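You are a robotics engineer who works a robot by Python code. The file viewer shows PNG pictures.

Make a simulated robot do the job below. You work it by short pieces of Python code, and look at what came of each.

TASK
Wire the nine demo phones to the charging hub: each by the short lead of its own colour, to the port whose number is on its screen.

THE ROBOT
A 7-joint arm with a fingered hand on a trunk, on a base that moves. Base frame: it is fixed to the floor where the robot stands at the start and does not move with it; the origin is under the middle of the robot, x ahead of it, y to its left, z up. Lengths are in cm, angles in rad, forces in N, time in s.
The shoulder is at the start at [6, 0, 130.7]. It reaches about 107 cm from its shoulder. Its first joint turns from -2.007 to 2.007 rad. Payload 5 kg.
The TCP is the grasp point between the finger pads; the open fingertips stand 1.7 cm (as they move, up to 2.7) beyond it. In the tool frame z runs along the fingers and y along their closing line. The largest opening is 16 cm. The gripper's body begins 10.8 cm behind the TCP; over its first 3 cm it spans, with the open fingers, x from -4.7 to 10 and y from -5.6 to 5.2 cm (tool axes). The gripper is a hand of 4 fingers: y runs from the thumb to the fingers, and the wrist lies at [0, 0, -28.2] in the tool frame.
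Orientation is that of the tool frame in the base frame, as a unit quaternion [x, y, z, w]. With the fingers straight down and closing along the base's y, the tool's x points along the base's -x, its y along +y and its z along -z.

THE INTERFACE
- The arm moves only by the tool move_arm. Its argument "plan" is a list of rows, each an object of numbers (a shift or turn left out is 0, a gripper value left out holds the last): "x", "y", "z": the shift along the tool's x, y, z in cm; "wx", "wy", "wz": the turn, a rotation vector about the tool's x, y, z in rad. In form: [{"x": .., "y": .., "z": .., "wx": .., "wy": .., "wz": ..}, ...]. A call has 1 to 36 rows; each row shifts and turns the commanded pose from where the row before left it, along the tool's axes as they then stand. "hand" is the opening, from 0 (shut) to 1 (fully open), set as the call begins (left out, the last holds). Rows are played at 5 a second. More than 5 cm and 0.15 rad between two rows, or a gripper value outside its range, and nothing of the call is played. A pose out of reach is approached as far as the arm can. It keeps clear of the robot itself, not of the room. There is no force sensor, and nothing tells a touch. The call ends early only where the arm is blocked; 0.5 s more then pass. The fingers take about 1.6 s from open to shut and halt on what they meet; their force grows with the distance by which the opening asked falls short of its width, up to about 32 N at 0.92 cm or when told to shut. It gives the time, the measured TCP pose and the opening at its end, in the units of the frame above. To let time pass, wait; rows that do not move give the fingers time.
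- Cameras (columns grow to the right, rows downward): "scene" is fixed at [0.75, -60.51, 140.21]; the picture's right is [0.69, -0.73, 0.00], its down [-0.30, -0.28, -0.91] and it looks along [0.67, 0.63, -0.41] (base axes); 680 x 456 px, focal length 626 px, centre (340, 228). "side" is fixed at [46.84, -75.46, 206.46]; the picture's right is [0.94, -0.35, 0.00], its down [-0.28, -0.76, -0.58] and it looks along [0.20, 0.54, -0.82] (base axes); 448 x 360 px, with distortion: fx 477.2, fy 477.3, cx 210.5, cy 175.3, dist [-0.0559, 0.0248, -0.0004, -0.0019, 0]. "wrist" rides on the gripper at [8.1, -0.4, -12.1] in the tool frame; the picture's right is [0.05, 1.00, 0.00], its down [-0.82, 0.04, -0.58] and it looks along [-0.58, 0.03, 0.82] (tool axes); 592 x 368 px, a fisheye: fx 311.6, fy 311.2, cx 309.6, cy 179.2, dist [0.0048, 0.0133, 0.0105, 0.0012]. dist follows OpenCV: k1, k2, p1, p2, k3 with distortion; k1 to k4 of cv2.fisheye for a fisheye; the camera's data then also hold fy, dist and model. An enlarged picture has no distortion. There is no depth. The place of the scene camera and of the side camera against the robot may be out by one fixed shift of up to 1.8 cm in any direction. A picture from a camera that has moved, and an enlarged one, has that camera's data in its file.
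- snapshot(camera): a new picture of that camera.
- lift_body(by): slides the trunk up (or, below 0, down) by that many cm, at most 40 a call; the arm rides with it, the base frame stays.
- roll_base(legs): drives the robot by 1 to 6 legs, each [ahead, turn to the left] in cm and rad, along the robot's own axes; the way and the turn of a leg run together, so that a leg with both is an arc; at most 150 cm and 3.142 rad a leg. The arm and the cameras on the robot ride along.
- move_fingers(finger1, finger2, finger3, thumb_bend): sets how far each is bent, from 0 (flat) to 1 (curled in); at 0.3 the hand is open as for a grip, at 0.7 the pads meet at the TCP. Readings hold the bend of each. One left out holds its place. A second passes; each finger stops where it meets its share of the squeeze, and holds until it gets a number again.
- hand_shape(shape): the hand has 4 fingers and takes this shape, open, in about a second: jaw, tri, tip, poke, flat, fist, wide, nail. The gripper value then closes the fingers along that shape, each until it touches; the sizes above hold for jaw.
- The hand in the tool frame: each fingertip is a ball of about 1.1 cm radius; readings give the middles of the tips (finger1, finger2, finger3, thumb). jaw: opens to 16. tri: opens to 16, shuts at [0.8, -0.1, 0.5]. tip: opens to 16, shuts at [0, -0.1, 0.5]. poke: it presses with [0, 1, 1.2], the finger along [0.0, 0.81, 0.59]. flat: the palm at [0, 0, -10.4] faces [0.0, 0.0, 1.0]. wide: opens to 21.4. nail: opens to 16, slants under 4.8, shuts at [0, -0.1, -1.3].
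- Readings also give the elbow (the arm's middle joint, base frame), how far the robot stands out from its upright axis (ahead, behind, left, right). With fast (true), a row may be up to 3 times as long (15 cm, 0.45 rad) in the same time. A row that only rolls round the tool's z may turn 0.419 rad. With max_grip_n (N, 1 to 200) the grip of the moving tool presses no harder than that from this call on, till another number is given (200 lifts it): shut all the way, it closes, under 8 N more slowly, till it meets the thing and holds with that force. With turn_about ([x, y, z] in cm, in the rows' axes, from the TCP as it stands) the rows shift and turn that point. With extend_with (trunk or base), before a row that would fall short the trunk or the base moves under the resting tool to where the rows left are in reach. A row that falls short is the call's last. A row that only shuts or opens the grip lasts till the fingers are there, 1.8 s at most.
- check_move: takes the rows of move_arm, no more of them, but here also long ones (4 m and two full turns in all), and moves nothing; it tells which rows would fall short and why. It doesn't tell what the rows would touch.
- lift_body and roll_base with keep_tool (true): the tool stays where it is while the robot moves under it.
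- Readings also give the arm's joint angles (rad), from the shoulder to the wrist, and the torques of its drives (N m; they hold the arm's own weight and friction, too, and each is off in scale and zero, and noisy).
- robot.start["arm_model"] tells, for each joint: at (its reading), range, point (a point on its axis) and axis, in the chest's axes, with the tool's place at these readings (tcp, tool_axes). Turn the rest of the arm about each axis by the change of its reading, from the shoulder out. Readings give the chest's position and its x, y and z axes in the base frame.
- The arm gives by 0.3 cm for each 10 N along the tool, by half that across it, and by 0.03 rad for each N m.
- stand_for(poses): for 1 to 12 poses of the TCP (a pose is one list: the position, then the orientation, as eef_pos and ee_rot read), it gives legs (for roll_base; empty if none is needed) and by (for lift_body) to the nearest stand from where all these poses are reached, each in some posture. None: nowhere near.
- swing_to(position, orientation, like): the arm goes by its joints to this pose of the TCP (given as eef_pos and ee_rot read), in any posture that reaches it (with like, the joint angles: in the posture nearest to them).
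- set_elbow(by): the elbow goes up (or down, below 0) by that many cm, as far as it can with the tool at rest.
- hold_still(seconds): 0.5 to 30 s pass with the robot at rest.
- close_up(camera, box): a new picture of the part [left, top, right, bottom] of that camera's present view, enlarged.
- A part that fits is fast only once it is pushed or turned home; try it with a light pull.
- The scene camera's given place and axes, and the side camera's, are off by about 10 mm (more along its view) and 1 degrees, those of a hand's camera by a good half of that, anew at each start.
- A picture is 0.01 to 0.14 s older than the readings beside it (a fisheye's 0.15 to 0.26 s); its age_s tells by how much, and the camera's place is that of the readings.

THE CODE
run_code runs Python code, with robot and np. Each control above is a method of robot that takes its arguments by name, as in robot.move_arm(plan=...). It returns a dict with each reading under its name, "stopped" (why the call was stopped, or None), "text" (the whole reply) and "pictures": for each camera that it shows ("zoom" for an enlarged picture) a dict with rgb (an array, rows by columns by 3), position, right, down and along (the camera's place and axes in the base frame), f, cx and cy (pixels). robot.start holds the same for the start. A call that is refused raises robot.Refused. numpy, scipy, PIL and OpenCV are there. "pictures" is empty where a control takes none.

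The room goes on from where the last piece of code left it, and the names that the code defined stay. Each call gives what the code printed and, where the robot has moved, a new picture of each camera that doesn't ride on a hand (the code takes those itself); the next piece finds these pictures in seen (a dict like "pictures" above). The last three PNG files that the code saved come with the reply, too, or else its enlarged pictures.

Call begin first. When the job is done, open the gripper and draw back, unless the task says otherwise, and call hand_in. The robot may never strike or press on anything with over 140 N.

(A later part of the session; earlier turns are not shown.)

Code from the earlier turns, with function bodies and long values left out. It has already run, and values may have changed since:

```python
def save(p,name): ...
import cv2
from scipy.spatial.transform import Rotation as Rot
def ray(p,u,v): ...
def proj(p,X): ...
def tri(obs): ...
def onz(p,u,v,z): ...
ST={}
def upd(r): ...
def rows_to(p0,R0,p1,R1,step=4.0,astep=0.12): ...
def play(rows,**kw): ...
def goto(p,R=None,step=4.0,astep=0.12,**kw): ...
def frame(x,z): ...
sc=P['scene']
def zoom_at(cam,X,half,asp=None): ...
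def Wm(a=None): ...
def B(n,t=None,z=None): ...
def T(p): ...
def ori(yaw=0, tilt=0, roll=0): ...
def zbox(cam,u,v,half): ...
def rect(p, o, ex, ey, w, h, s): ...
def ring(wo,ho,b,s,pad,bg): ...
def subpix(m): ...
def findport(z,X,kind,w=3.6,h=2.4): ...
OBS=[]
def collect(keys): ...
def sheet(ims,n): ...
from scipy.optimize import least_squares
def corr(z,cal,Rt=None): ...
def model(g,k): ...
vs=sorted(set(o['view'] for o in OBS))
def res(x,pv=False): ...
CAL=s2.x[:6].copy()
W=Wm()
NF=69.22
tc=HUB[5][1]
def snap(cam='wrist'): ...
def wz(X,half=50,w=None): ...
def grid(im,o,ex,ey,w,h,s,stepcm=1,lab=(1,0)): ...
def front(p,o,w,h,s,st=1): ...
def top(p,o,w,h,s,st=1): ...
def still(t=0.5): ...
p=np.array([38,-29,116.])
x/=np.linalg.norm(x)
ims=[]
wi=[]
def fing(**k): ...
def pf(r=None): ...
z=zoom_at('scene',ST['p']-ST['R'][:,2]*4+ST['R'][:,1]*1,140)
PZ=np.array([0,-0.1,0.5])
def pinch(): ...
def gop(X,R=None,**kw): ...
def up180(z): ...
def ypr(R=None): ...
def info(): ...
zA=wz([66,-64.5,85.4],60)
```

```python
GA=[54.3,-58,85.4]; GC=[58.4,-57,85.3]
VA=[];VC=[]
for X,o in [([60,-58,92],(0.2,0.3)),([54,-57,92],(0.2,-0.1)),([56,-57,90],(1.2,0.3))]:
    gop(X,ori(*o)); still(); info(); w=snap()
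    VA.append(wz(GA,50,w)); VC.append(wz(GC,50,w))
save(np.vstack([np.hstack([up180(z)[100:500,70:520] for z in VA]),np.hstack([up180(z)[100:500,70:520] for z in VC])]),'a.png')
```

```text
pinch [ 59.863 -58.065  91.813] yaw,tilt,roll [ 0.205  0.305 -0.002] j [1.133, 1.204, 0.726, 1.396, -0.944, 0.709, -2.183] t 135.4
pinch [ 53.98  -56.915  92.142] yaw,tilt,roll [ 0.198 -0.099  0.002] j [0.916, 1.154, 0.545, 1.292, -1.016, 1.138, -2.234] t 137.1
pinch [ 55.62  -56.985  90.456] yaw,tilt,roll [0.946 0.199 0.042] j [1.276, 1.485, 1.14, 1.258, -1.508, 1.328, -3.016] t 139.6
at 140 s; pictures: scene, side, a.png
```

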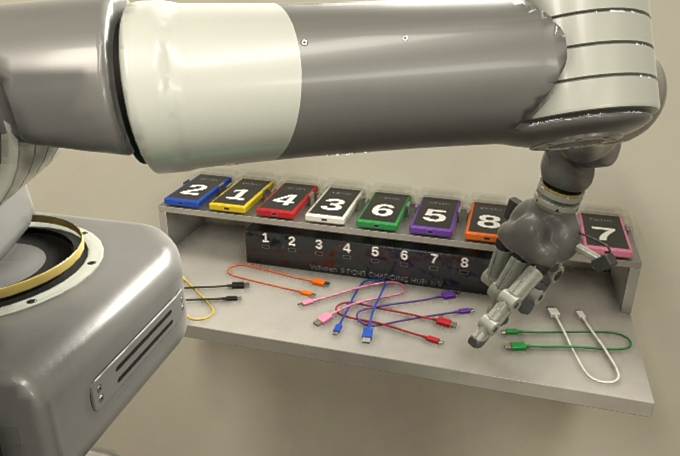

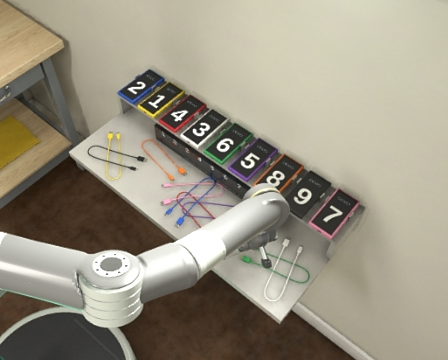

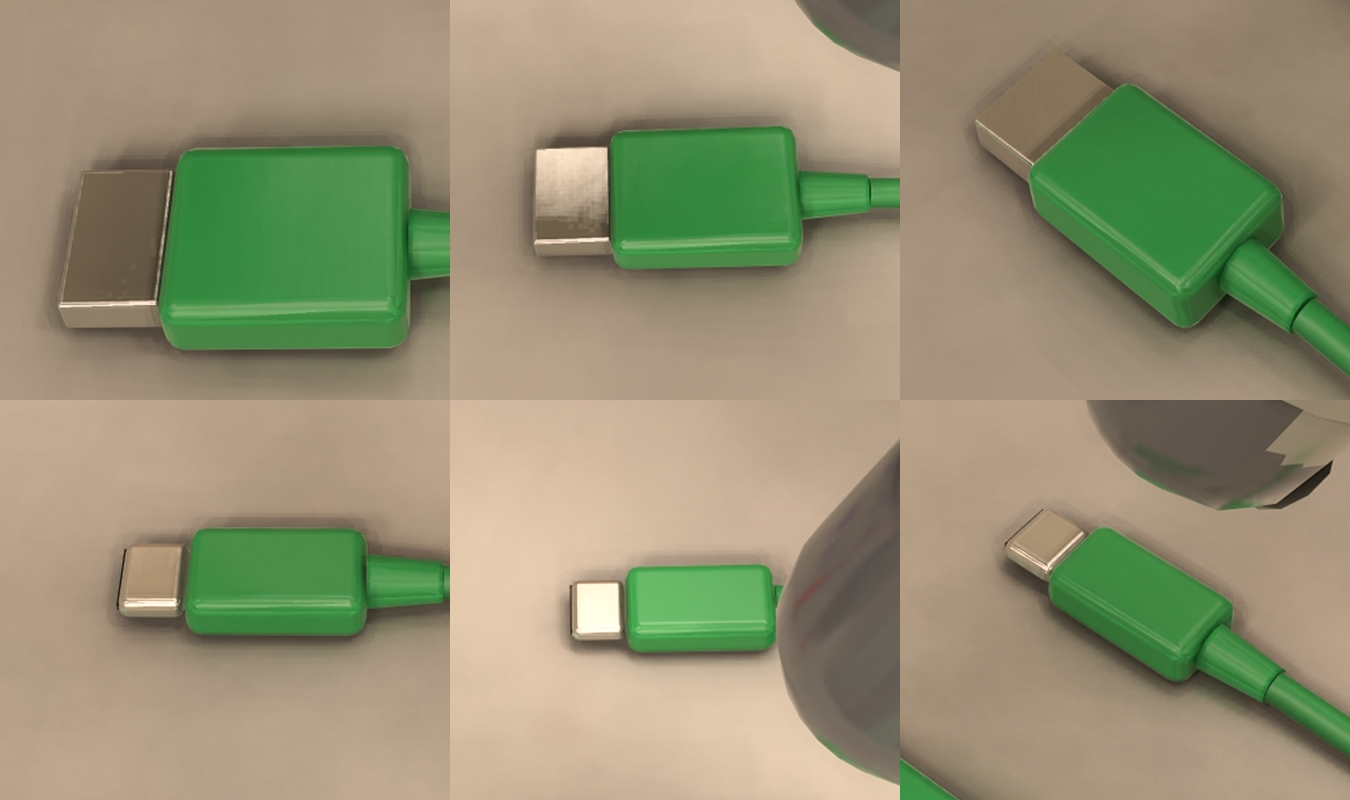

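```python
from scipy.ndimage import map_coordinates, gaussian_filter
import itertools
DIM={'A':np.array([2.05,1.55,0.75,0.14,0.9,1.2,0.45,0.03]),'C':np.array([1.8,1.05,0.62,0.14,0.66,0.83,0.25,0.1])}
def Rp(q): return Rot.from_euler('ZYX',[q[3],-q[4],q[5]]).as_matrix()   # yaw, pitch(nose up), roll ; table frame
def plugpts(q,L): return (np.atleast_2d(L)@Rp(q).T+q[:3])@W.T
def boxes(d):
    L,Wd,H,r,Ls,Ws,Hs,rs=d
    return [(np.array([-L/2,0,0]),np.array([L/2-r,Wd/2-r,H/2-r]),r),(np.array([Ls/2,0,0]),np.array([Ls/2-rs,Ws/2-rs,Hs/2-rs]),rs)]
def sil_edges(q,d,p):
    cl=Rp(q).T@(T(p['position'])-q[:3]); out=[]
    for bi,(c,h,r) in enumerate(boxes(d)):
        for ax in range(3):
            a1,a2=[a for a in range(3) if a!=ax]
            for s1_,s2_ in itertools.product((-1,1),(-1,1)):
                if bi==1 and ((a1==0 and s1_<0)): continue
                f1=s1_*(cl[a1]-c[a1])>h[a1]+r*0; f2=s2_*(cl[a2]-c[a2])>h[a2]+r*0
                if f1!=f2: out.append((bi,ax,a1,s1_,a2,s2_))
    return out
def edge_geom(q,d,p,e,fr):
    bi,ax,a1,s1_,a2,s2_=e; c,h,r=boxes(d)[bi]
    A=c.copy(); A[a1]+=s1_*h[a1]; A[a2]+=s2_*h[a2]; Bq=A.copy(); A[ax]-=h[ax]; Bq[ax]+=h[ax]
    X=plugpts(q,A+np.outer(fr,Bq-A)); ax3=W@Rp(q)[:,ax]
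    v=X-p['position']; nn=np.cross(v,ax3); nn/=np.linalg.norm(nn,axis=1)[:,None]
    o=np.zeros(3); o[a1]=s1_; o[a2]=s2_; o=W@Rp(q)@o
    nn*=np.sign(nn@o)[:,None]
    X=X+nn*r; uv=proj(p,X); tg=proj(p,X+ax3*0.05)-uv; n2=proj(p,X+nn*0.05)-uv
    tg/=np.linalg.norm(tg,axis=1)[:,None]+1e-9; nr=np.stack([-tg[:,1],tg[:,0]],1); nr*=np.sign((nr*n2).sum(1))[:,None]
    return X,uv,nr,tg
def hidden(X,p,q,d,bi,balls):
    o=np.array(p['position']); v=X-o; dist=np.linalg.norm(v,axis=1); u=v/dist[:,None]; hid=np.zeros(len(X),bool)
    sp=list(balls)+[(plugpts(q,[-d[0]-s,0,0])[0],0.30) for s in np.arange(0.1,2.5,0.15)]
    for c,r in sp:
        s=u@(c-o); hid|=(np.linalg.norm(o+u*s[:,None]-c,axis=1)<r+0.03)&(s<dist+0.3)
    c,h,r=boxes(d)[1-bi]; h=h+r+0.03
    ol=Rp(q).T@(T(o)-q[:3])-c; ul=(u@W)@Rp(q)
    t1=(-h-ol)/ul; t2=(h-ol)/ul; tn=np.minimum(t1,t2).max(1); tf=np.maximum(t1,t2).min(1)
    hid|=(tn<tf)&(tn<dist+0.02)
    return hid
def find_edges(q,d,p,rng,balls=(),parts=(0,1)):
    if 'sm' not in p: p['sm']=gaussian_filter(np.sqrt(p['rgb'].astype(np.float32)+4)*14,(0.9,0.9,0))
    im=p['sm']; out=[]; scale=p['f']/np.linalg.norm(B(q[:3])-p['position']); R_=max(2.0,rng*scale)
    for e in sil_edges(q,d,p):
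        if e[0] not in parts: continue
        X,uv,nr,tg=edge_geom(q,d,p,e,np.array([0.,1.])); ln=np.linalg.norm(uv[1]-uv[0])
        n=int(np.clip(ln/6,0,24))
        if n<2: continue
        fr=(np.arange(n)+.5)/n; X,uv,nr,tg=edge_geom(q,d,p,e,fr); ok=~hidden(X,p,q,d,e[0],balls)
        ok&=(uv[:,0]>3)&(uv[:,1]>3)&(uv[:,0]<im.shape[1]-3)&(uv[:,1]<im.shape[0]-3)
        s=np.arange(-R_-1,R_+1.01,0.5); pts=uv[:,None,None,:]+s[None,:,None,None]*nr[:,None,None,:]+np.array([-2.5,0,2.5])[None,None,:,None]*tg[:,None,None,:]-0.5
        val=np.stack([map_coordinates(im[...,c],[pts[...,1],pts[...,0]],order=1,mode='nearest').mean(2) for c in range(3)],-1)
        g=val[:,2:]-val[:,:-2]; lum=g.mean(-1); ch=np.linalg.norm(g-lum[...,None],axis=-1); g=np.hypot(lum,2.5*ch); ss=s[1:-1]
        gw=g*np.exp(-0.5*(ss/(R_*0.9))**2); j=gw.argmax(1); 
        for i in range(n):
            k=j[i]
            if not ok[i] or k in(0,len(ss)-1) or g[i,k]<1.5: continue
            a,b,c=g[i,k-1:k+2]; dd=np.clip((a-c)/(2*(a-2*b+c)-1e-9),-1,1)*0.5
            out.append((e,fr[i],uv[i]+nr[i]*(ss[k]+dd),min(1,g[i,k]/6)))
    return out
def edge_res(q,d,p,E):
    out=[]; scale=p['f']/np.linalg.norm(B(q[:3])-p['position'])
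    for e,grp in itertools.groupby(E,key=lambda x:x[0]):
        grp=list(grp); X,uv,nr,tg=edge_geom(q,d,p,e,np.array([g[1] for g in grp]))
        out.append(((np.array([g[2] for g in grp])-uv)*nr).sum(1)*np.array([g[3] for g in grp])/scale)
    return np.concatenate(out) if out else np.zeros(0)
def draw(q,d,p,E=None,half=2.6,size=400,flip=None):
    c=proj(p,plugpts(q,[-0.6,0,0]))[0]; sc_=p['f']/np.linalg.norm(B(q[:3])-p['position']); k=size/(2*half*sc_)
    M=np.array([[k,0,size/2-k*(c[0]-.5)-.5],[0,k,size/2-k*(c[1]-.5)-.5]]); im=cv2.warpAffine(p['rgb'],M,(size,size),flags=cv2.INTER_CUBIC)
    f=lambda uv:tuple(int(round(x*16)) for x in (k*(uv-c)+size/2-.5))
    for e in sil_edges(q,d,p):
        X,uv,nr,tg=edge_geom(q,d,p,e,np.array([0.,1.])); cv2.line(im,f(uv[0]),f(uv[1]),(0,255,255),1,cv2.LINE_AA,4)
    for x in (E or []): cv2.circle(im,f(x[2]),14,(255,0,255),-1,cv2.LINE_AA,4)
    if flip is None: flip='Rt' in p
    return np.ascontiguousarray(im[::-1,::-1]) if flip else im
def shiftcam(p,dv):
    q=dict(p); q['position']=p['position']+dv; return q
def fit_dims(q0,d0,views):
    x=np.r_[q0,d0,np.zeros(3*len(views))]
    for rng in (0.3,0.2,0.1,0.06,0.04):
        Es=[find_edges(x[:6],x[6:14],dict(p,position=p['position']+x[14+3*i:17+3*i]),rng) for i,p in enumerate(views)]
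        def f(x): return np.concatenate([edge_res(x[:6],x[6:14],shiftcam(p,x[14+3*i:17+3*i]),Es[i]) for i,p in enumerate(views)]+[x[14:]*0.15,(x[6:14]-d0)*[.02,.02,.02,.5,.02,.05,.1,.5],x[4:6]*0.2])
        s=least_squares(f,x,loss='soft_l1',f_scale=0.01); x=s.x
    return x,[draw(x[:6],x[6:14],shiftcam(p,x[14+3*i:17+3*i]),Es[i]) for i,p in enumerate(views)]
xa,ia=fit_dims(np.array([54.25,-57.1,85.38,1.82,0,0]),DIM['A'],VA); print(xa)
xc,ic=fit_dims(np.array([58.3,-56.3,85.32,1.82,0,0]),DIM['C'],VC); print(xc)
save(np.vstack([np.hstack(ia),np.hstack(ic)]),'a.png')
```

```text
[ 48.526 -61.16  100.378   1.818   0.      0.      2.05    1.55    0.75    0.14    0.9     1.2     0.45    0.03    0.     -0.      0.     -0.      0.
   0.      0.      0.     -0.   ]
[ 57.058 -57.159  87.204   1.892   0.098  -0.006   1.895   1.198   0.106   0.147   0.635   0.538   0.294   0.096   0.003  -0.     -0.107   0.18   -0.304
   0.048  -0.436   0.353   0.018]
at 140 s; pictures: a.png
```

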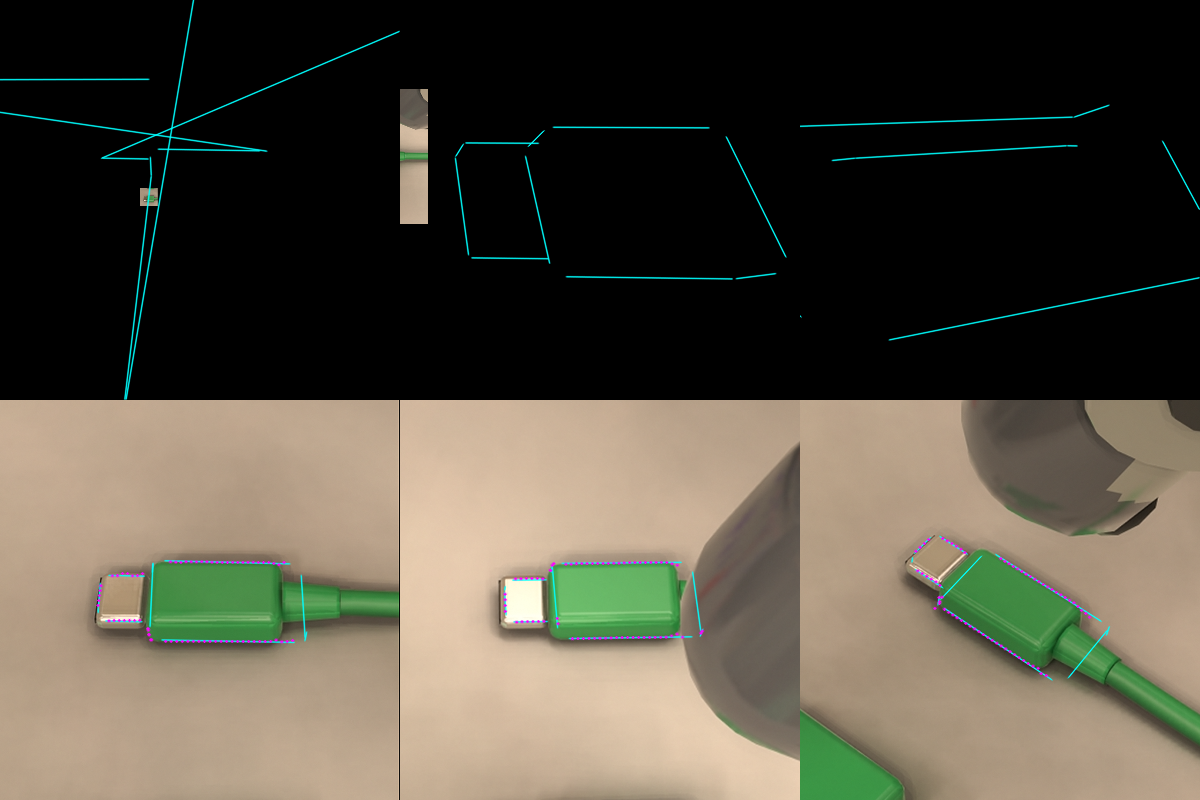

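```python
def edge_res(q,d,p,E,scale=100.):
    out=[]
    for e,grp in itertools.groupby(E,key=lambda x:x[0]):
        grp=list(grp); X,uv,nr,tg=edge_geom(q,d,p,e,np.array([g[1] for g in grp]))
        out.append(((np.array([g[2] for g in grp])-uv)*nr).sum(1)*np.array([g[3] for g in grp])/scale)
    return np.concatenate(out) if out else np.zeros(0)
def fit_dims(q0,d0,views):
    x=np.r_[q0,d0,np.zeros(3*len(views))]; x0=x.copy()
    for it,rng in enumerate((0.4,0.3,0.2,0.12,0.08,0.06,0.04)):
        Es=[find_edges(x[:6],x[6:14],dict(p,position=p['position']+x[14+3*i:17+3*i]),rng,parts=(0,) if it<4 else (0,1)) for i,p in enumerate(views)]
        wd=np.array([.1,.1,.1,1,.05,.1,.2,1])*(30 if it<2 else 1)
        def f(x): return np.concatenate([edge_res(x[:6],x[6:14],shiftcam(p,x[14+3*i:17+3*i]),Es[i]) for i,p in enumerate(views)]+[x[14:]*0.15,(x[6:14]-d0)*wd,x[4:6]*(5 if it<3 else 0.3),[(x[2]-q0[2])*(2 if it<2 else 0.05)]])
        s=least_squares(f,x,loss='soft_l1',f_scale=0.01); x=s.x
    return x,[draw(x[:6],x[6:14],shiftcam(p,x[14+3*i:17+3*i]),Es[i]) for i,p in enumerate(views)]
xa,ia=fit_dims(np.array([54.25,-57.1,85.38,1.82,0,0]),DIM['A'],VA); print(xa)
xc,ic=fit_dims(np.array([58.3,-56.3,85.32,1.82,0,0]),DIM['C'],VC); print(xc)
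save(np.vstack([np.hstack(ia),np.hstack(ic)]),'a.png')
```

```text
[ 54.079 -57.405  85.53    1.839  -0.036  -0.008   2.124   1.499   0.737   0.141   0.88    1.174   0.43    0.019  -0.068   0.036  -0.061   0.11    0.013
   0.058  -0.01   -0.059  -0.012]
[ 58.081 -56.591  85.51    1.86    0.015   0.006   1.818   1.031   0.545   0.141   0.703   0.761   0.275   0.099  -0.043   0.032  -0.105   0.072   0.018
   0.071  -0.013  -0.065  -0.008]
at 140 s; pictures: a.png
```

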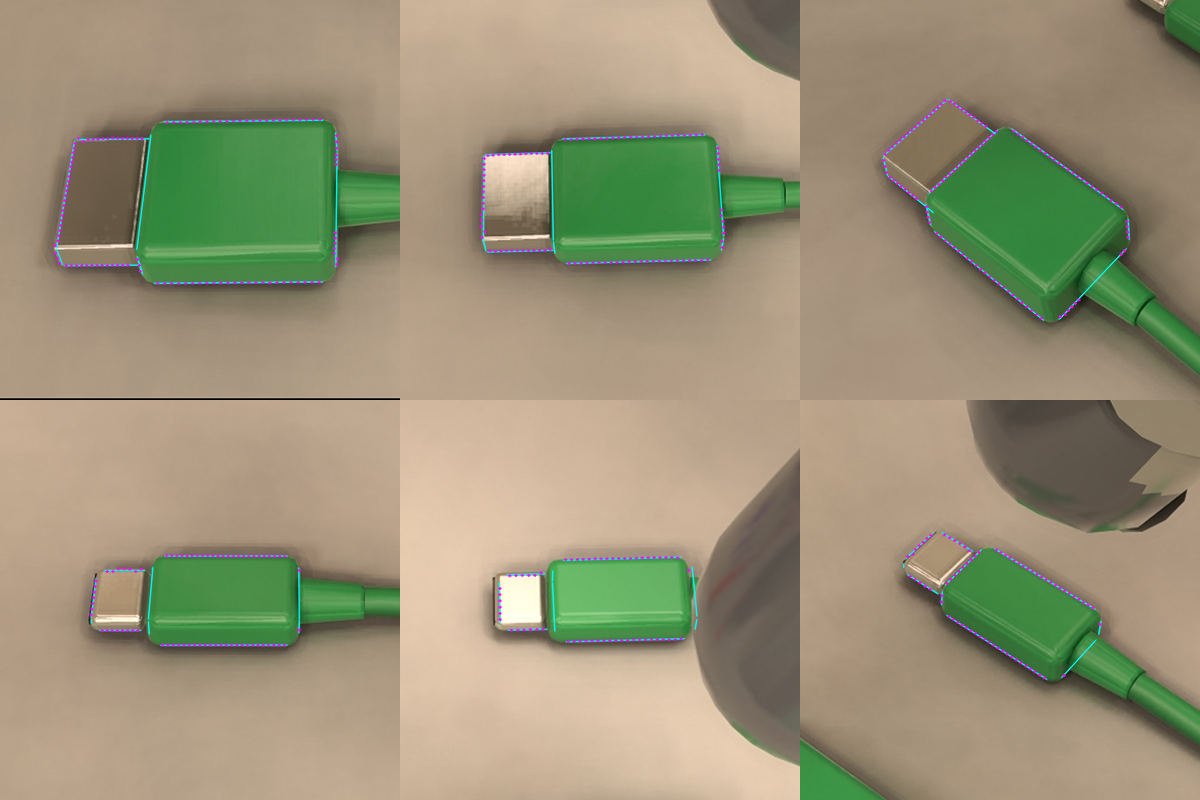

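```python
DIM={'A':np.array([2.15,1.52,0.75,0.14,0.9,1.2,0.44,0.02]),'C':np.array([1.85,1.05,0.58,0.14,0.72,0.82,0.27,0.1])}
gop([58,-60,96],ori(0.2,0.3)); r=upd(robot.set_elbow(by=30)); print(r['elbow'],r['joint angles'],r['stopped'])
ims=[]
for o in OBS:
    if o['k']=='green' and vs.index(o['view']) in (0,1,12):
        z=corr(o['z'],CAL); print(T(z['position'])); ims.append(front(z,[NF,tc,94.2],3,6,80,0.5))
save(np.hstack(ims),'a.png')
```

```text
[43.94, -25.91, 149.63] [0.768, 0.965, 0.068, 1.433, 0.157, 0.674, -2.908] None
[ 40.168 -33.921 107.227]
[ 47.169 -33.881  99.849]
[ 48.524 -33.675 119.325]
at 144 s; pictures: scene, side, a.png
```

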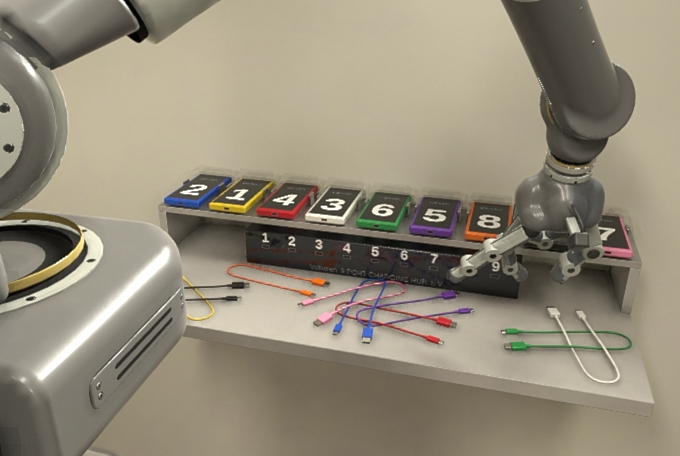

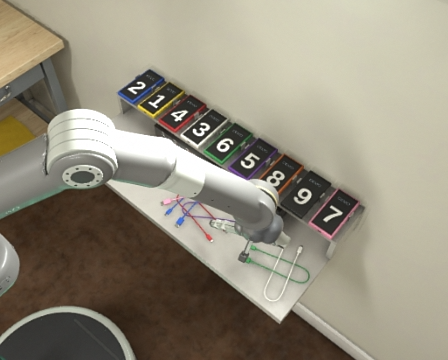

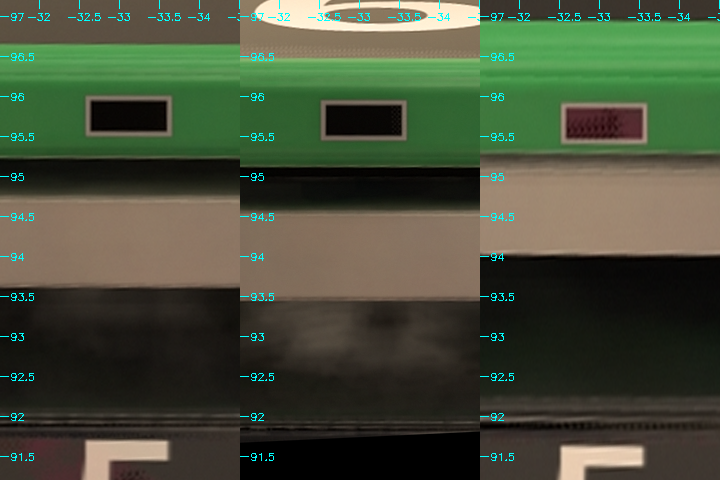

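```python
def balls():
    f=ST['r']['fingertips']; return [(ST['p']+ST['R']@np.array(f[1]),1.12),(ST['p']+ST['R']@np.array(f[3]),1.32)]
def fitplug(p,q0,kind,sig=(1,1,0.03,0.3,0.01,0.01),rngs=(0.4,0.25,0.15,0.08,0.05,0.04),bl=(),extra=None,nb=3):
    d=DIM[kind]; q=np.array(q0,float); q0=q.copy(); sig=np.array(sig,float); ps=p if isinstance(p,list) else [p]
    for it,rng in enumerate(rngs):
        Es=[find_edges(q,d,pp,rng,bl,parts=(0,) if it<nb else (0,1)) for pp in ps]
        def f(x):
            r=[edge_res(x,d,pp,E) for pp,E in zip(ps,Es)]; r=np.concatenate(r); r=np.sign(r)*np.sqrt(2*0.01**2*np.log1p((r/0.01)**2/2)) if it>=2 else np.sign(r)*np.sqrt(2*0.03**2*(np.sqrt(1+(r/0.03)**2)-1))
            return np.r_[r,(x-q0)/sig*0.02,[] if extra is None else extra(x)]
        s=least_squares(f,q); q=s.x
    r=np.concatenate([edge_res(q,d,pp,E) for pp,E in zip(ps,Es)])
    return q,dict(n=len(r),good=int((abs(r)<0.015).sum()),med=float(np.median(abs(r))) if len(r) else 9,im=np.hstack([draw(q,d,pp,E) for pp,E in zip(ps,Es)]))
def settle(X,R,tol=0.06,n=3):
    for i in range(n):
        gop(X,R); still()
        if np.linalg.norm(pinch()-X)<tol: break
def nudge(d,rv=None,step=1.0,**kw):
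    R1=ST['R'] if rv is None else W@Rot.from_rotvec(rv).as_matrix()@W.T@ST['R']
    return gop(pinch()+np.array(d,float),R1,step=step,**kw)
q,o=fitplug(zA,[66.75,-63.5,85.375,0.2,0,0],'A'); print(q,o['n'],o['good'],o['med']); im0=o['im']
def gpt(q,back,z): 
    X=q[:3]-back*np.array([np.cos(q[3]),np.sin(q[3]),0]); X[2]=z; return X
R=ori(q[3],0.55,0.03)
print(R[:,1]@W)
fing(finger2=0.63,thumb_bend=0.63)
gop(gpt(q,4,91),R); settle(gpt(q,1.55,88.0),R); info(); pf()
z=wz(q[:3]-[0.7,0,0],60); q,o=fitplug(z,q,'A',bl=balls()); print(q,o['n'],o['good'],o['med'])
save(np.hstack([im0,o['im']]),'a.png'); save(up180(snap()),'b.png')
```

```text
[ 66.808 -63.459  85.393   0.247  -0.004   0.   ] 65 64 0.008067307087817506
[-0.245  0.969  0.03 ]
pinch [ 65.11  -63.853  88.042] yaw,tilt,roll [0.245 0.554 0.027] j [1.086, 1.372, 0.588, 1.075, -0.257, 0.641, -2.876] t 149.8
fingers 14.23 [0.0, 0.63, 1.0, 0.63] [[3.1, 12.57, -1.61], [-0.08, 2.46, 0.58], [-3.04, -2.5, -5.28], [0.04, -2.63, 0.39]]
[ 66.811 -63.592  85.418   0.239  -0.011  -0.003] 83 66 0.007020558762427997
at 150 s; pictures: scene, side, a.png, b.png
```

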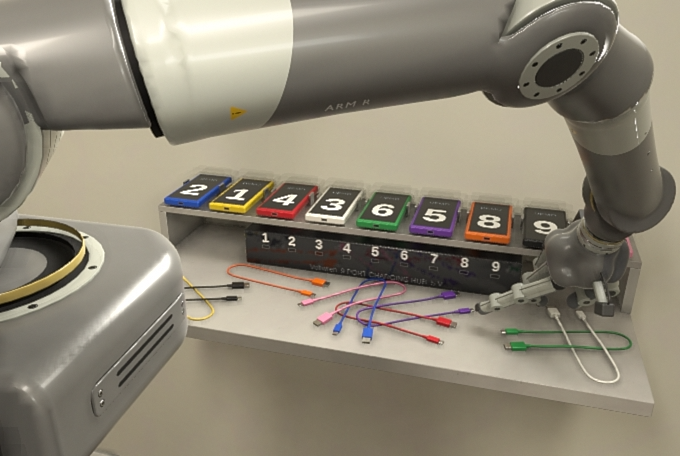

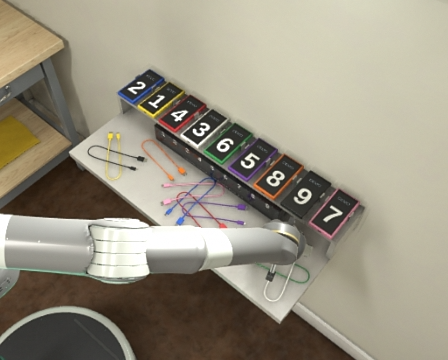

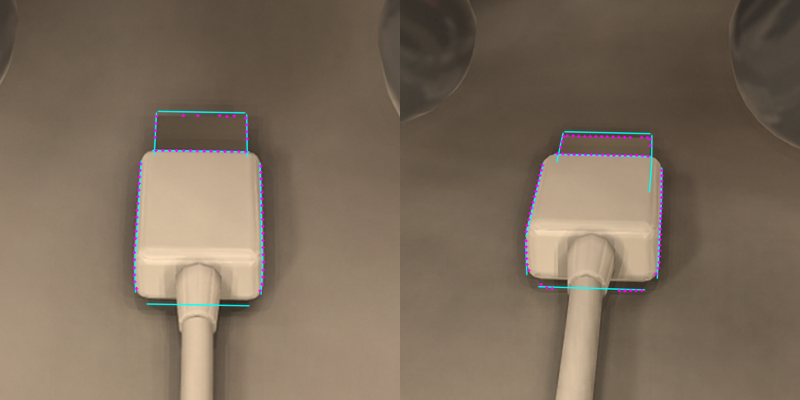

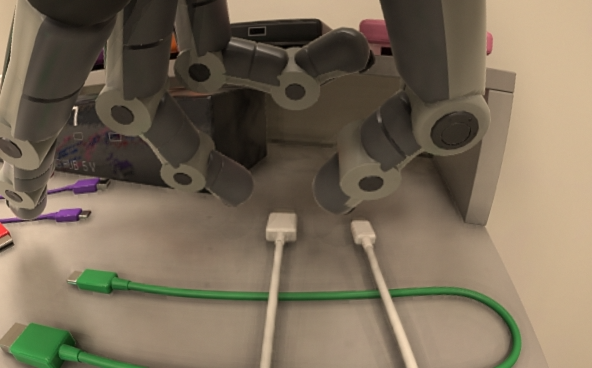

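```python
q,o=fitplug(z,[66.8,-63.59,85.38,0.24,-0.06,0],'A',sig=(1,1,0.02,0.3,0.1,0.02),bl=balls()); print(q,o['n'],o['good'],o['med'])
q1,o1=fitplug(zA,[66.8,-63.46,85.38,0.24,-0.06,0],'A',sig=(1,1,0.02,0.3,0.1,0.02)); print(q1,o1['n'],o1['good'],o1['med'])
save(np.hstack([o1['im'],o['im']]),'a.png')
fing(finger2=0.64,thumb_bend=0.64)
settle(gpt(q,1.55,86.9),R); info()
def down(dz,**k):
    s=ST['R'].T@np.array([0,0,-dz]); play([dict(x=float(s[0]),y=float(s[1]),z=float(s[2]))],**k); still()
for i in range(6):
    down(0.1); r=ST['r']; print(pinch(),ypr(),r['fingertips'][0],r['fingertips'][1],r['fingertips'][3],r['joint torques'][1:6])
save(zoom_at('scene',B(pinch()),60),'b.png')
```

```text
[ 66.838 -63.584  85.392   0.242  -0.073  -0.004] 80 79 0.002498630818789674
[ 66.788 -63.465  85.388   0.247  -0.073   0.001] 72 72 0.0018423998125667736
pinch [ 65.23  -63.704  86.909] yaw,tilt,roll [0.245 0.544 0.031] j [1.1, 1.388, 0.623, 1.072, -0.337, 0.644, -2.827] t 154.0
[ 65.2   -63.699  86.79 ] [0.247 0.545 0.028] [3.1, 12.57, -1.61] [0.0, 2.31, 0.61] [-0.07, -2.47, 0.35] [-34.92, 8.43, -8.24, 0.45, -0.32]
[ 65.232 -63.684  86.58 ] [0.242 0.544 0.027] [3.1, 12.57, -1.61] [0.0, 2.31, 0.61] [-0.07, -2.47, 0.35] [-34.13, 8.48, -7.86, 0.37, -0.22]
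[ 65.215 -63.65   86.56 ] [0.247 0.545 0.028] [3.1, 12.57, -1.61] [0.0, 2.31, 0.61] [0.07, -2.49, 0.38] [-33.25, 7.14, -7.58, 0.17, -0.56]
[ 65.184 -63.818  86.68 ] [0.243 0.545 0.022] [3.1, 12.57, -1.61] [0.0, 2.31, 0.61] [-0.03, -2.47, 0.56] [-30.35, 7.12, -5.79, 0.27, 0.0]
[ 65.091 -63.995  86.681] [0.241 0.549 0.022] [3.1, 12.57, -1.61] [0.0, 2.3, 0.69] [-0.01, -2.3, 0.48] [-28.04, 7.17, -4.05, 0.37, 0.73]
[ 65.296 -63.991  86.561] [0.243 0.547 0.024] [3.1, 12.57, -1.61] [0.06, 2.12, 0.62] [-0.04, -2.78, 0.41] [-28.44, 6.75, -4.0, 0.24, 0.83]
at 160 s; pictures: scene, side, a.png, b.png
```

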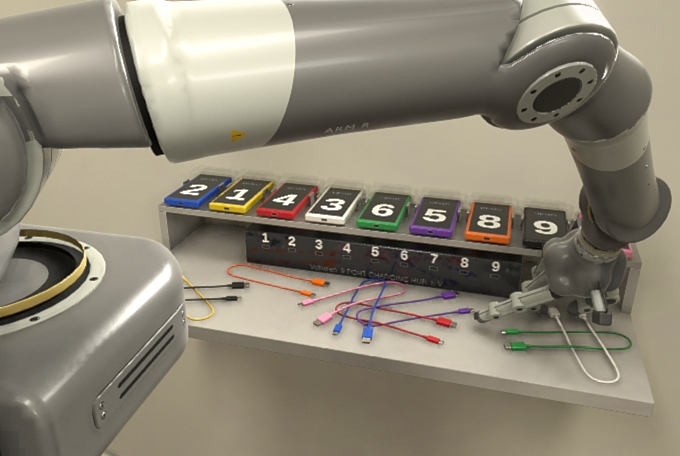

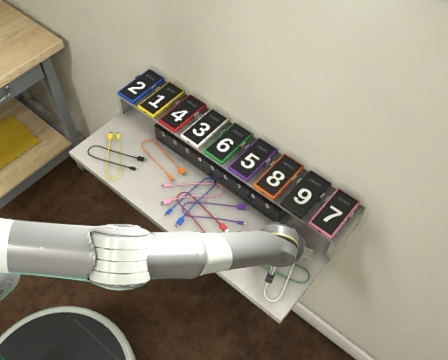

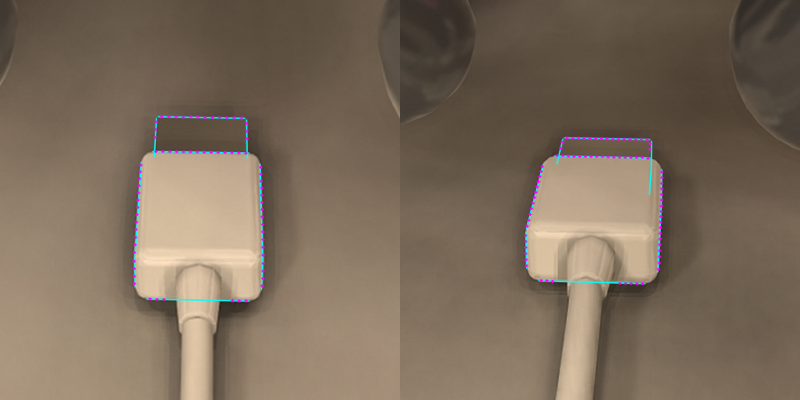

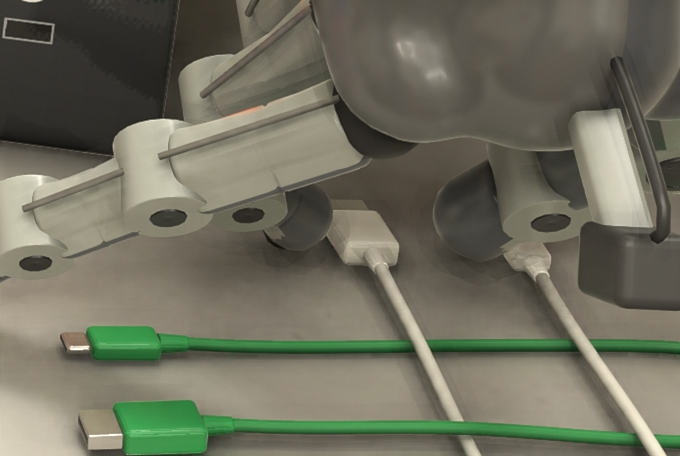

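```python
z=wz(q[:3]-[0.7,0.8,-0.5],75); save(up180(z),'a.png')
q2,o=fitplug(z,q,'A',sig=(1,1,0.5,0.3,0.1,0.1),bl=balls()); print(q2,o['n'],o['good'],o['med']); save(o['im'],'b.png')
print([T(b[0]) for b in balls()], T(ST['p']+ST['R']@np.array(ST['r']['fingertips'][0])))
```

```text
[ 66.554 -63.841  85.543   0.243  -0.076  -0.011] 62 62 0.001139968561039777
[array([ 64.771, -61.831,  86.479]), array([ 65.93 , -66.596,  86.595])] [ 58.609 -52.605  87.047]
at 160 s; pictures: a.png, b.png
```

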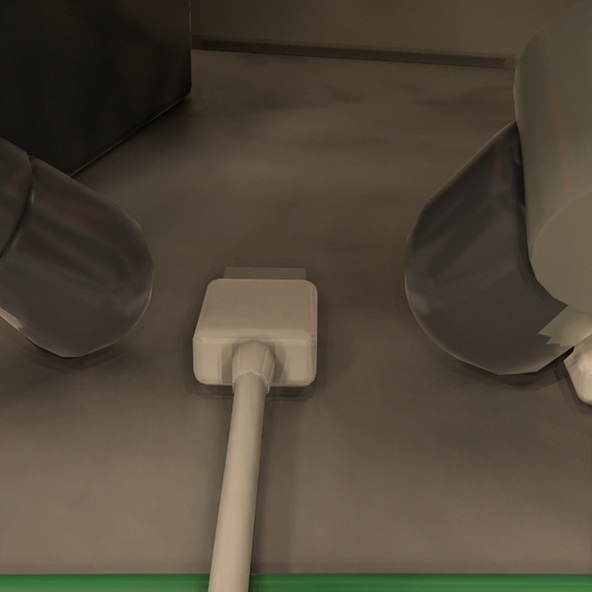

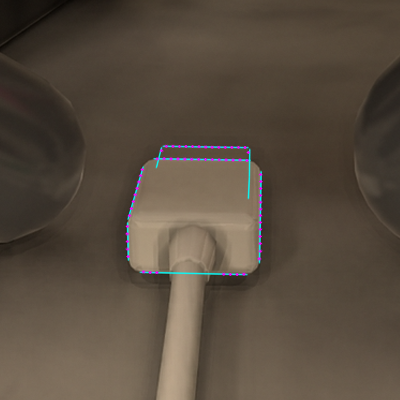

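```python
ZT=85.15
def look(q,kind,half=62,sig=(0.5,0.5,0.5,0.3,0.2,0.15),**k):
    z=wz(q[:3]-0.7*np.array([np.cos(q[3]),np.sin(q[3]),0]),half); q2,o=fitplug(z,q,kind,sig=sig,bl=balls(),**k); o['z']=z
    bl=[Rp(q2).T@(T(b[0])-q2[:3]) for b in balls()]
    print('plug',q2,o['n'],o['good'],round(o['med'],4),'balls in plug frame',bl[0],bl[1]); return q2,o
down(-0.3,max_grip_n=12); info(); print(ST['r']['joint torques'])
q,o=look(q2,'A'); ims=[o['im']]
fing(finger2=0.75,thumb_bend=0.75); still(); pf()
q,o=look(q,'A'); ims.append(o['im'])
save(np.hstack(ims),'a.png'); save(zoom_at('scene',B(pinch()),60),'b.png')
```

```text
pinch [ 65.341 -63.775  86.63 ] yaw,tilt,roll [0.247 0.545 0.028] j [1.098, 1.393, 0.623, 1.066, -0.339, 0.642, -2.827] t 161.7
[-1.07, -34.35, 8.35, -7.58, 0.41, -0.24, 0.28]
plug [ 66.75  -63.653  85.421   0.245  -0.077  -0.001] 77 76 0.0012 balls in plug frame [-1.357  2.495  1.041] [-1.525 -2.401  1.146]
fingers 12.9 [0.0, 0.71, 1.0, 0.38] [[3.1, 12.57, -1.61], [-0.04, 1.1, 0.31], [-3.04, -2.5, -5.28], [0.03, -1.26, 0.17]]
plug [ 66.62  -63.631  84.95    0.235  -0.249   0.042] 27 25 0.0027 balls in plug frame [-1.807  1.449  1.461] [-1.916 -0.912  1.546]
at 164 s; pictures: scene, side, a.png, b.png
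```

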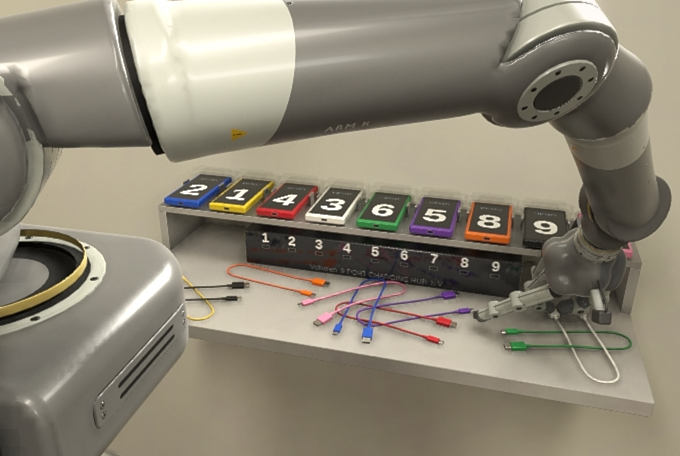

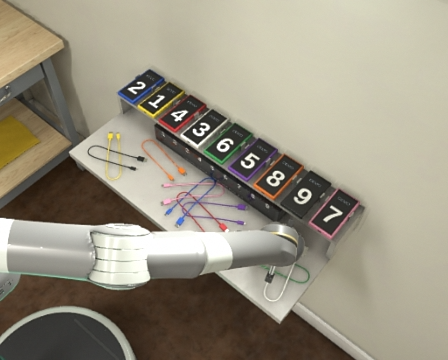

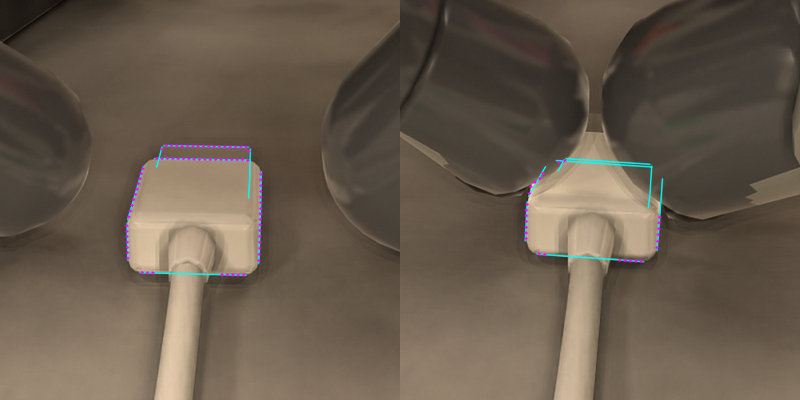

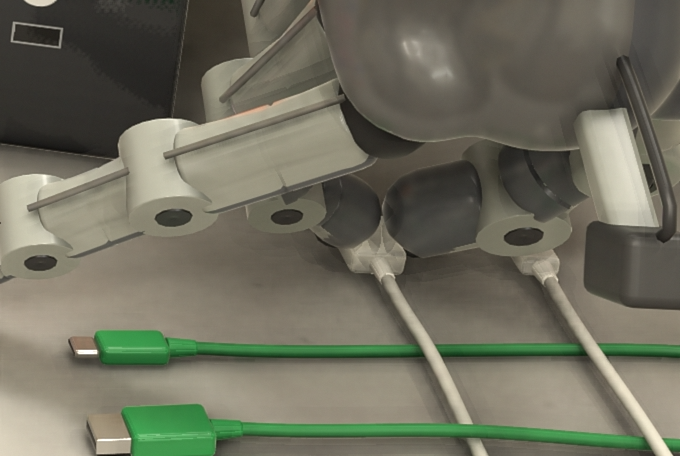

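```python
fing(finger2=0.64,thumb_bend=0.64); pf()
nudge([-2,0,4],step=2); gop([56,-62,99],ori(0.2,0.4))
upd(robot.hand_shape(shape='nail')); 
def grip(h,n=1,**k):
    r=play([{}]*n,hand=h,**k); return r
t0=ST['r']['clock']; grip(0.14); grip(0.14); pf(); print(ST['r']['clock']-t0)
PZ=np.array([0,-0.1,-1.25])
R=ori(0.28,0.5,0.09)
qc=np.array([67.3,-67.7,85.45,0.28,-0.03,0])
gop(gpt(qc,4,92),R); settle(gpt(qc,1.4,88.6),R); info(); pf()
qc,o=look(qc,'C',sig=(1,1,0.1,0.3,0.1,0.03)); save(o['im'],'a.png'); save(up180(wz(pinch(),110)),'b.png')
```

```text
fingers 13.37 [0.0, 0.65, 1.0, 0.65] [[3.1, 12.57, -1.61], [0.06, 2.14, 0.52], [-3.04, -2.5, -5.28], [0.07, -1.81, 0.17]]
nail 2.29 [0.03, 0.7, 0.02, 0.55] [[2.99, 12.18, -1.23], [-0.04, 2.09, -1.22], [-3.06, 12.37, -1.49], [-0.04, -2.42, -1.42]]
4.0
pinch [ 66.073 -67.872  88.754] yaw,tilt,roll [0.279 0.5   0.088] j [0.981, 1.588, 0.644, 0.562, -0.468, 1.066, -3.0] t 177.1
nail 2.29 [0.03, 0.7, 0.02, 0.55] [[2.99, 12.18, -1.23], [-0.04, 2.28, -1.19], [-3.06, 12.37, -1.49], [-0.04, -2.42, -1.42]]
plug [ 67.379 -67.973  85.314   0.223  -0.074   0.005] 51 51 0.0028 balls in plug frame [-1.586  2.778  3.494] [-1.414 -1.921  3.316]
at 177 s; pictures: scene, side, a.png, b.png
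```

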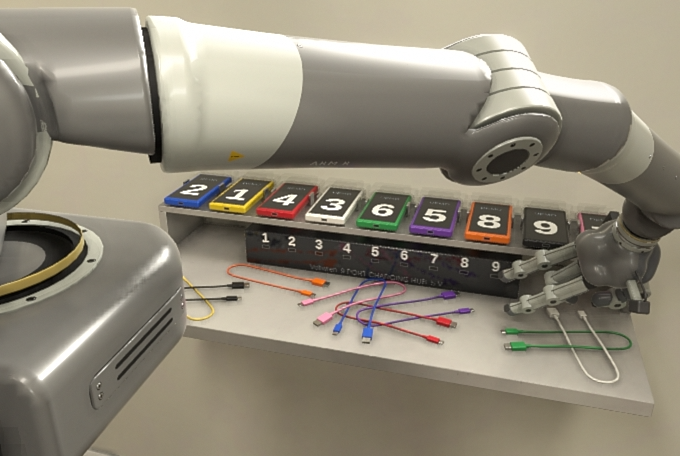

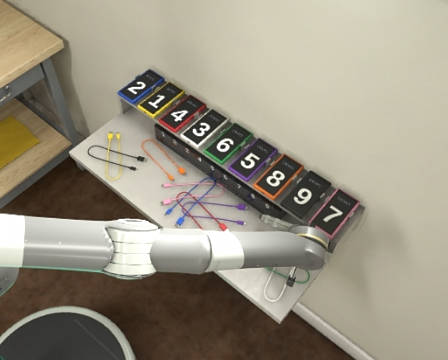

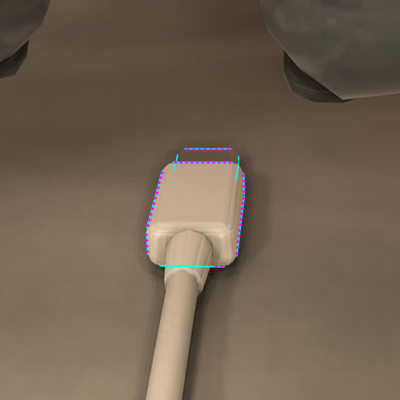

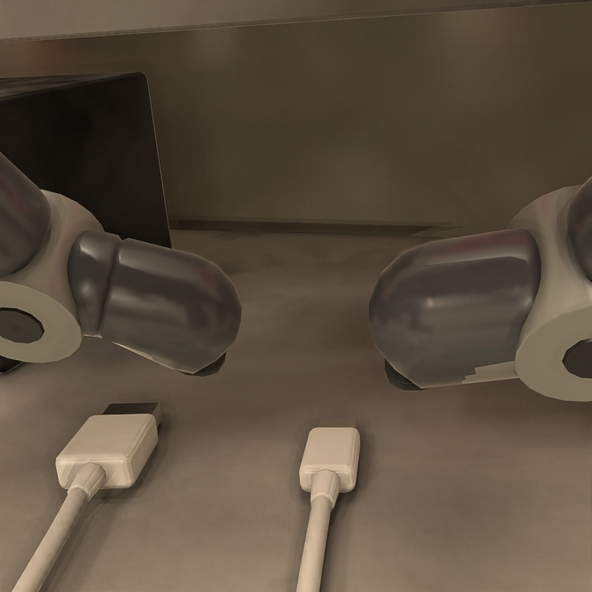

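```python
R=ori(qc[3],0.5,0.09)
settle(gpt(qc,1.35,86.9),R); info(); qc,o=look(qc,'C',sig=(1,1,0.3,0.3,0.1,0.03))
for i in range(4):
    down(0.15); r=ST['r']; print(pinch(),ypr(),r['fingertips'][0],r['fingertips'][1],r['fingertips'][3],r['joint torques'][1:6])
qc,o=look(qc,'C',sig=(1,1,0.3,0.3,0.1,0.03)); a=up180(o['z'])
save(a,'a.png')
```

```text
pinch [ 65.956 -68.276  86.974] yaw,tilt,roll [0.216 0.499 0.091] j [0.977, 1.613, 0.637, 0.559, -0.452, 1.014, -2.934] t 180.4
plug [ 67.38  -68.074  85.336   0.221  -0.071   0.003] 49 49 0.0019 balls in plug frame [-1.485  2.493  1.712] [-1.6   -2.206  1.492]
[ 65.947 -68.397  86.764] [0.216 0.499 0.091] [2.99, 12.18, -1.23] [-0.04, 2.28, -1.19] [-0.04, -2.42, -1.42] [-37.3, 5.71, -8.89, 0.62, -0.04]
[ 65.988 -68.384  86.594] [0.216 0.499 0.091] [2.99, 12.18, -1.23] [-0.04, 2.28, -1.19] [-0.04, -2.42, -1.42] [-37.4, 5.68, -9.18, 0.63, -0.03]
[ 65.958 -68.334  86.514] [0.216 0.499 0.091] [2.99, 12.18, -1.23] [-0.04, 2.28, -1.19] [-0.04, -2.42, -1.42] [-37.08, 5.6, -9.09, 0.68, 0.02]
[ 65.97  -68.398  86.494] [0.218 0.499 0.09 ] [2.99, 12.18, -1.23] [-0.04, 2.28, -1.19] [-0.04, -2.42, -1.42] [-35.21, 5.5, -7.79, 0.5, 0.1]
plug [ 67.465 -68.091  85.325   0.221  -0.071   0.001] 49 49 0.002 balls in plug frame [-1.548  2.402  1.241] [-1.655 -2.297  1.013]
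at 185 s; pictures: scene, side, a.png
```

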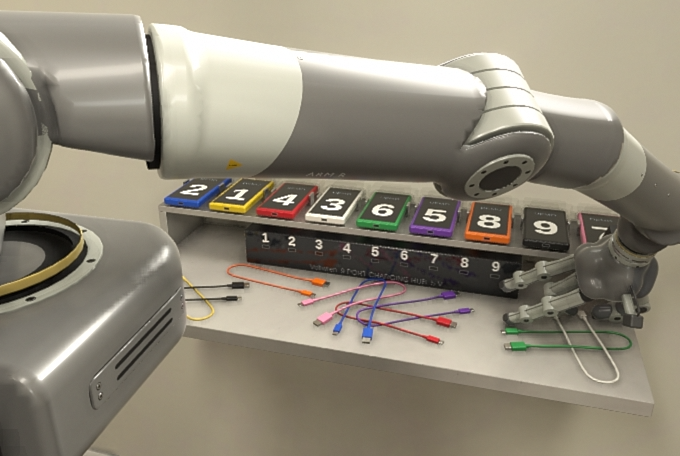

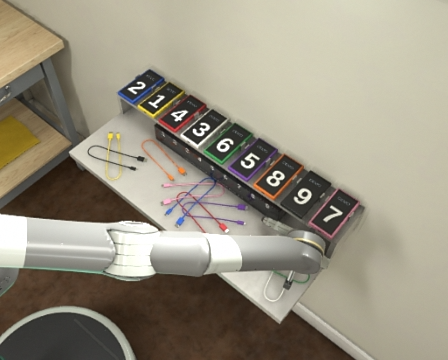

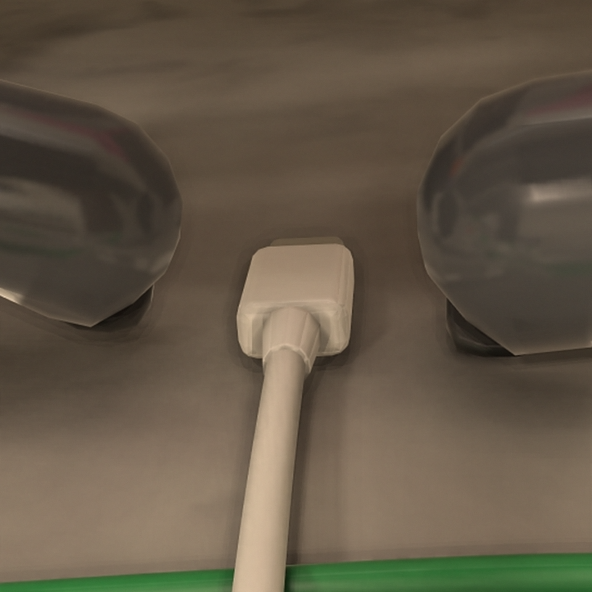

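```python
grip(0.0,max_grip_n=5); still(1); pf(); info()
qc,o=look(qc,'C',sig=(0.3,0.3,0.1,0.3,0.15,0.1)); ims=[up180(o['z'])]
down(-0.8); down(-0.8); pf(); info()
z=wz(pinch()-[0,0,0.8],62); ims.append(up180(z))
save(np.hstack(ims),'a.png'); save(zoom_at('scene',B(pinch()),60),'b.png')
```

```text
nail 0.22 [0.09, 0.74, 0.22, 0.59] [[3.03, 11.54, -0.6], [-0.05, 0.99, -1.16], [-3.02, 10.12, 0.09], [0.04, -1.71, -1.43]]
pinch [ 65.894 -68.233  86.392] yaw,tilt,roll [0.219 0.496 0.106] j [0.965, 1.635, 0.637, 0.513, -0.454, 1.051, -2.951] t 187.3
plug [ 67.463 -68.176  85.362   0.146   0.01    0.037] 11 11 0.0028 balls in plug frame [-1.543  1.305  1.06 ] [-1.553 -1.41   1.066]
nail 0.19 [0.15, 0.74, 0.15, 0.59] [[3.03, 10.97, -0.24], [0.04, 1.04, -1.14], [-2.99, 10.92, -0.39], [0.04, -1.71, -1.43]]
pinch [ 66.018 -68.312  87.893] yaw,tilt,roll [0.219 0.5   0.092] j [0.986, 1.587, 0.635, 0.586, -0.45, 1.011, -2.925] t 191.1
at 191 s; pictures: scene, side, a.png, b.png
```

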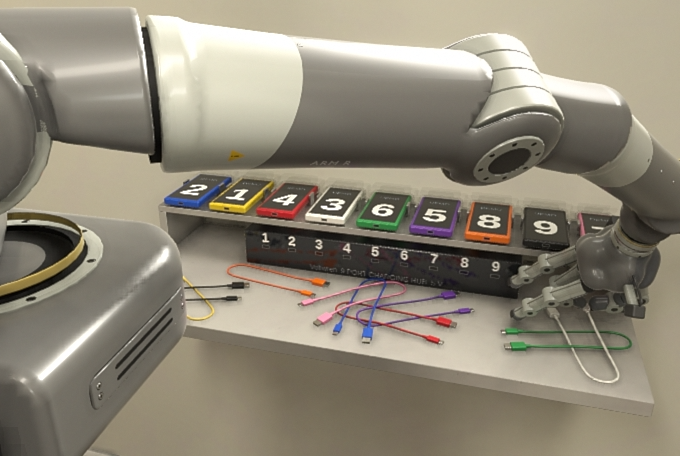

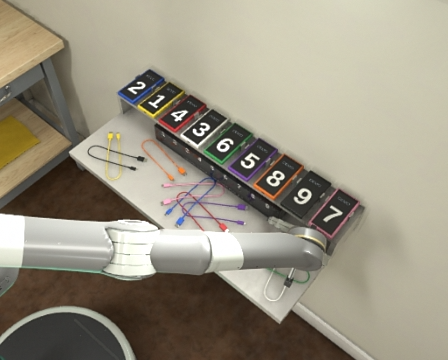

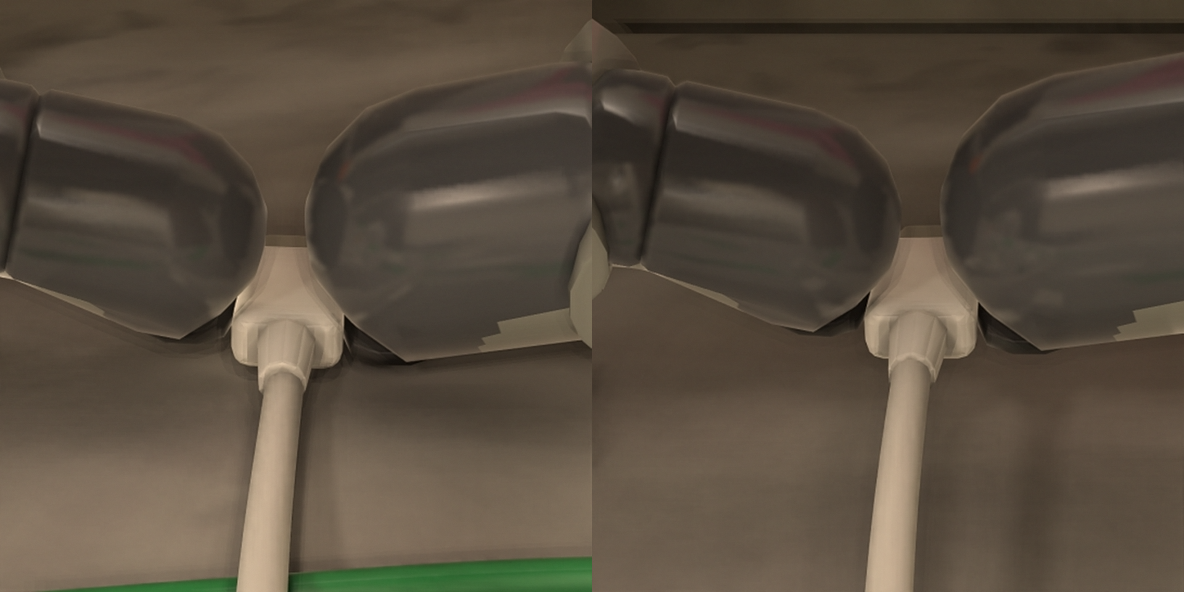

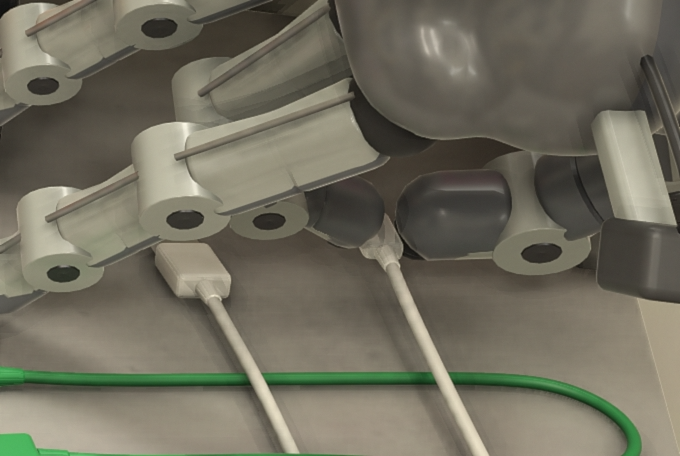

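```python
gop([62,-68,94],step=1.5); still(); ims=[up180(wz(pinch()-[0,0,0.8],62))]
a=zbox('scene',570,320,110)['rgb']
fing(finger1=0.0,finger3=1.0); pf(); still(3); pf()
ims.append(up180(wz(pinch()-[0,0,0.8],62)))
save(np.hstack(ims),'a.png'); save(np.hstack([a,zbox('scene',570,320,110)['rgb']]),'b.png')
```

```text
fingers 12.57 [0.05, 0.74, 0.25, 0.59] [[2.95, 12.04, -1.16], [0.04, 1.04, -1.14], [-3.04, 9.77, 0.17], [0.04, -1.71, -1.43]]
fingers 12.86 [0.01, 0.74, 0.28, 0.59] [[3.05, 12.39, -1.4], [0.04, 1.04, -1.14], [-3.01, 9.38, 0.44], [0.04, -1.71, -1.43]]
at 197 s; pictures: scene, side, a.png, b.png
```

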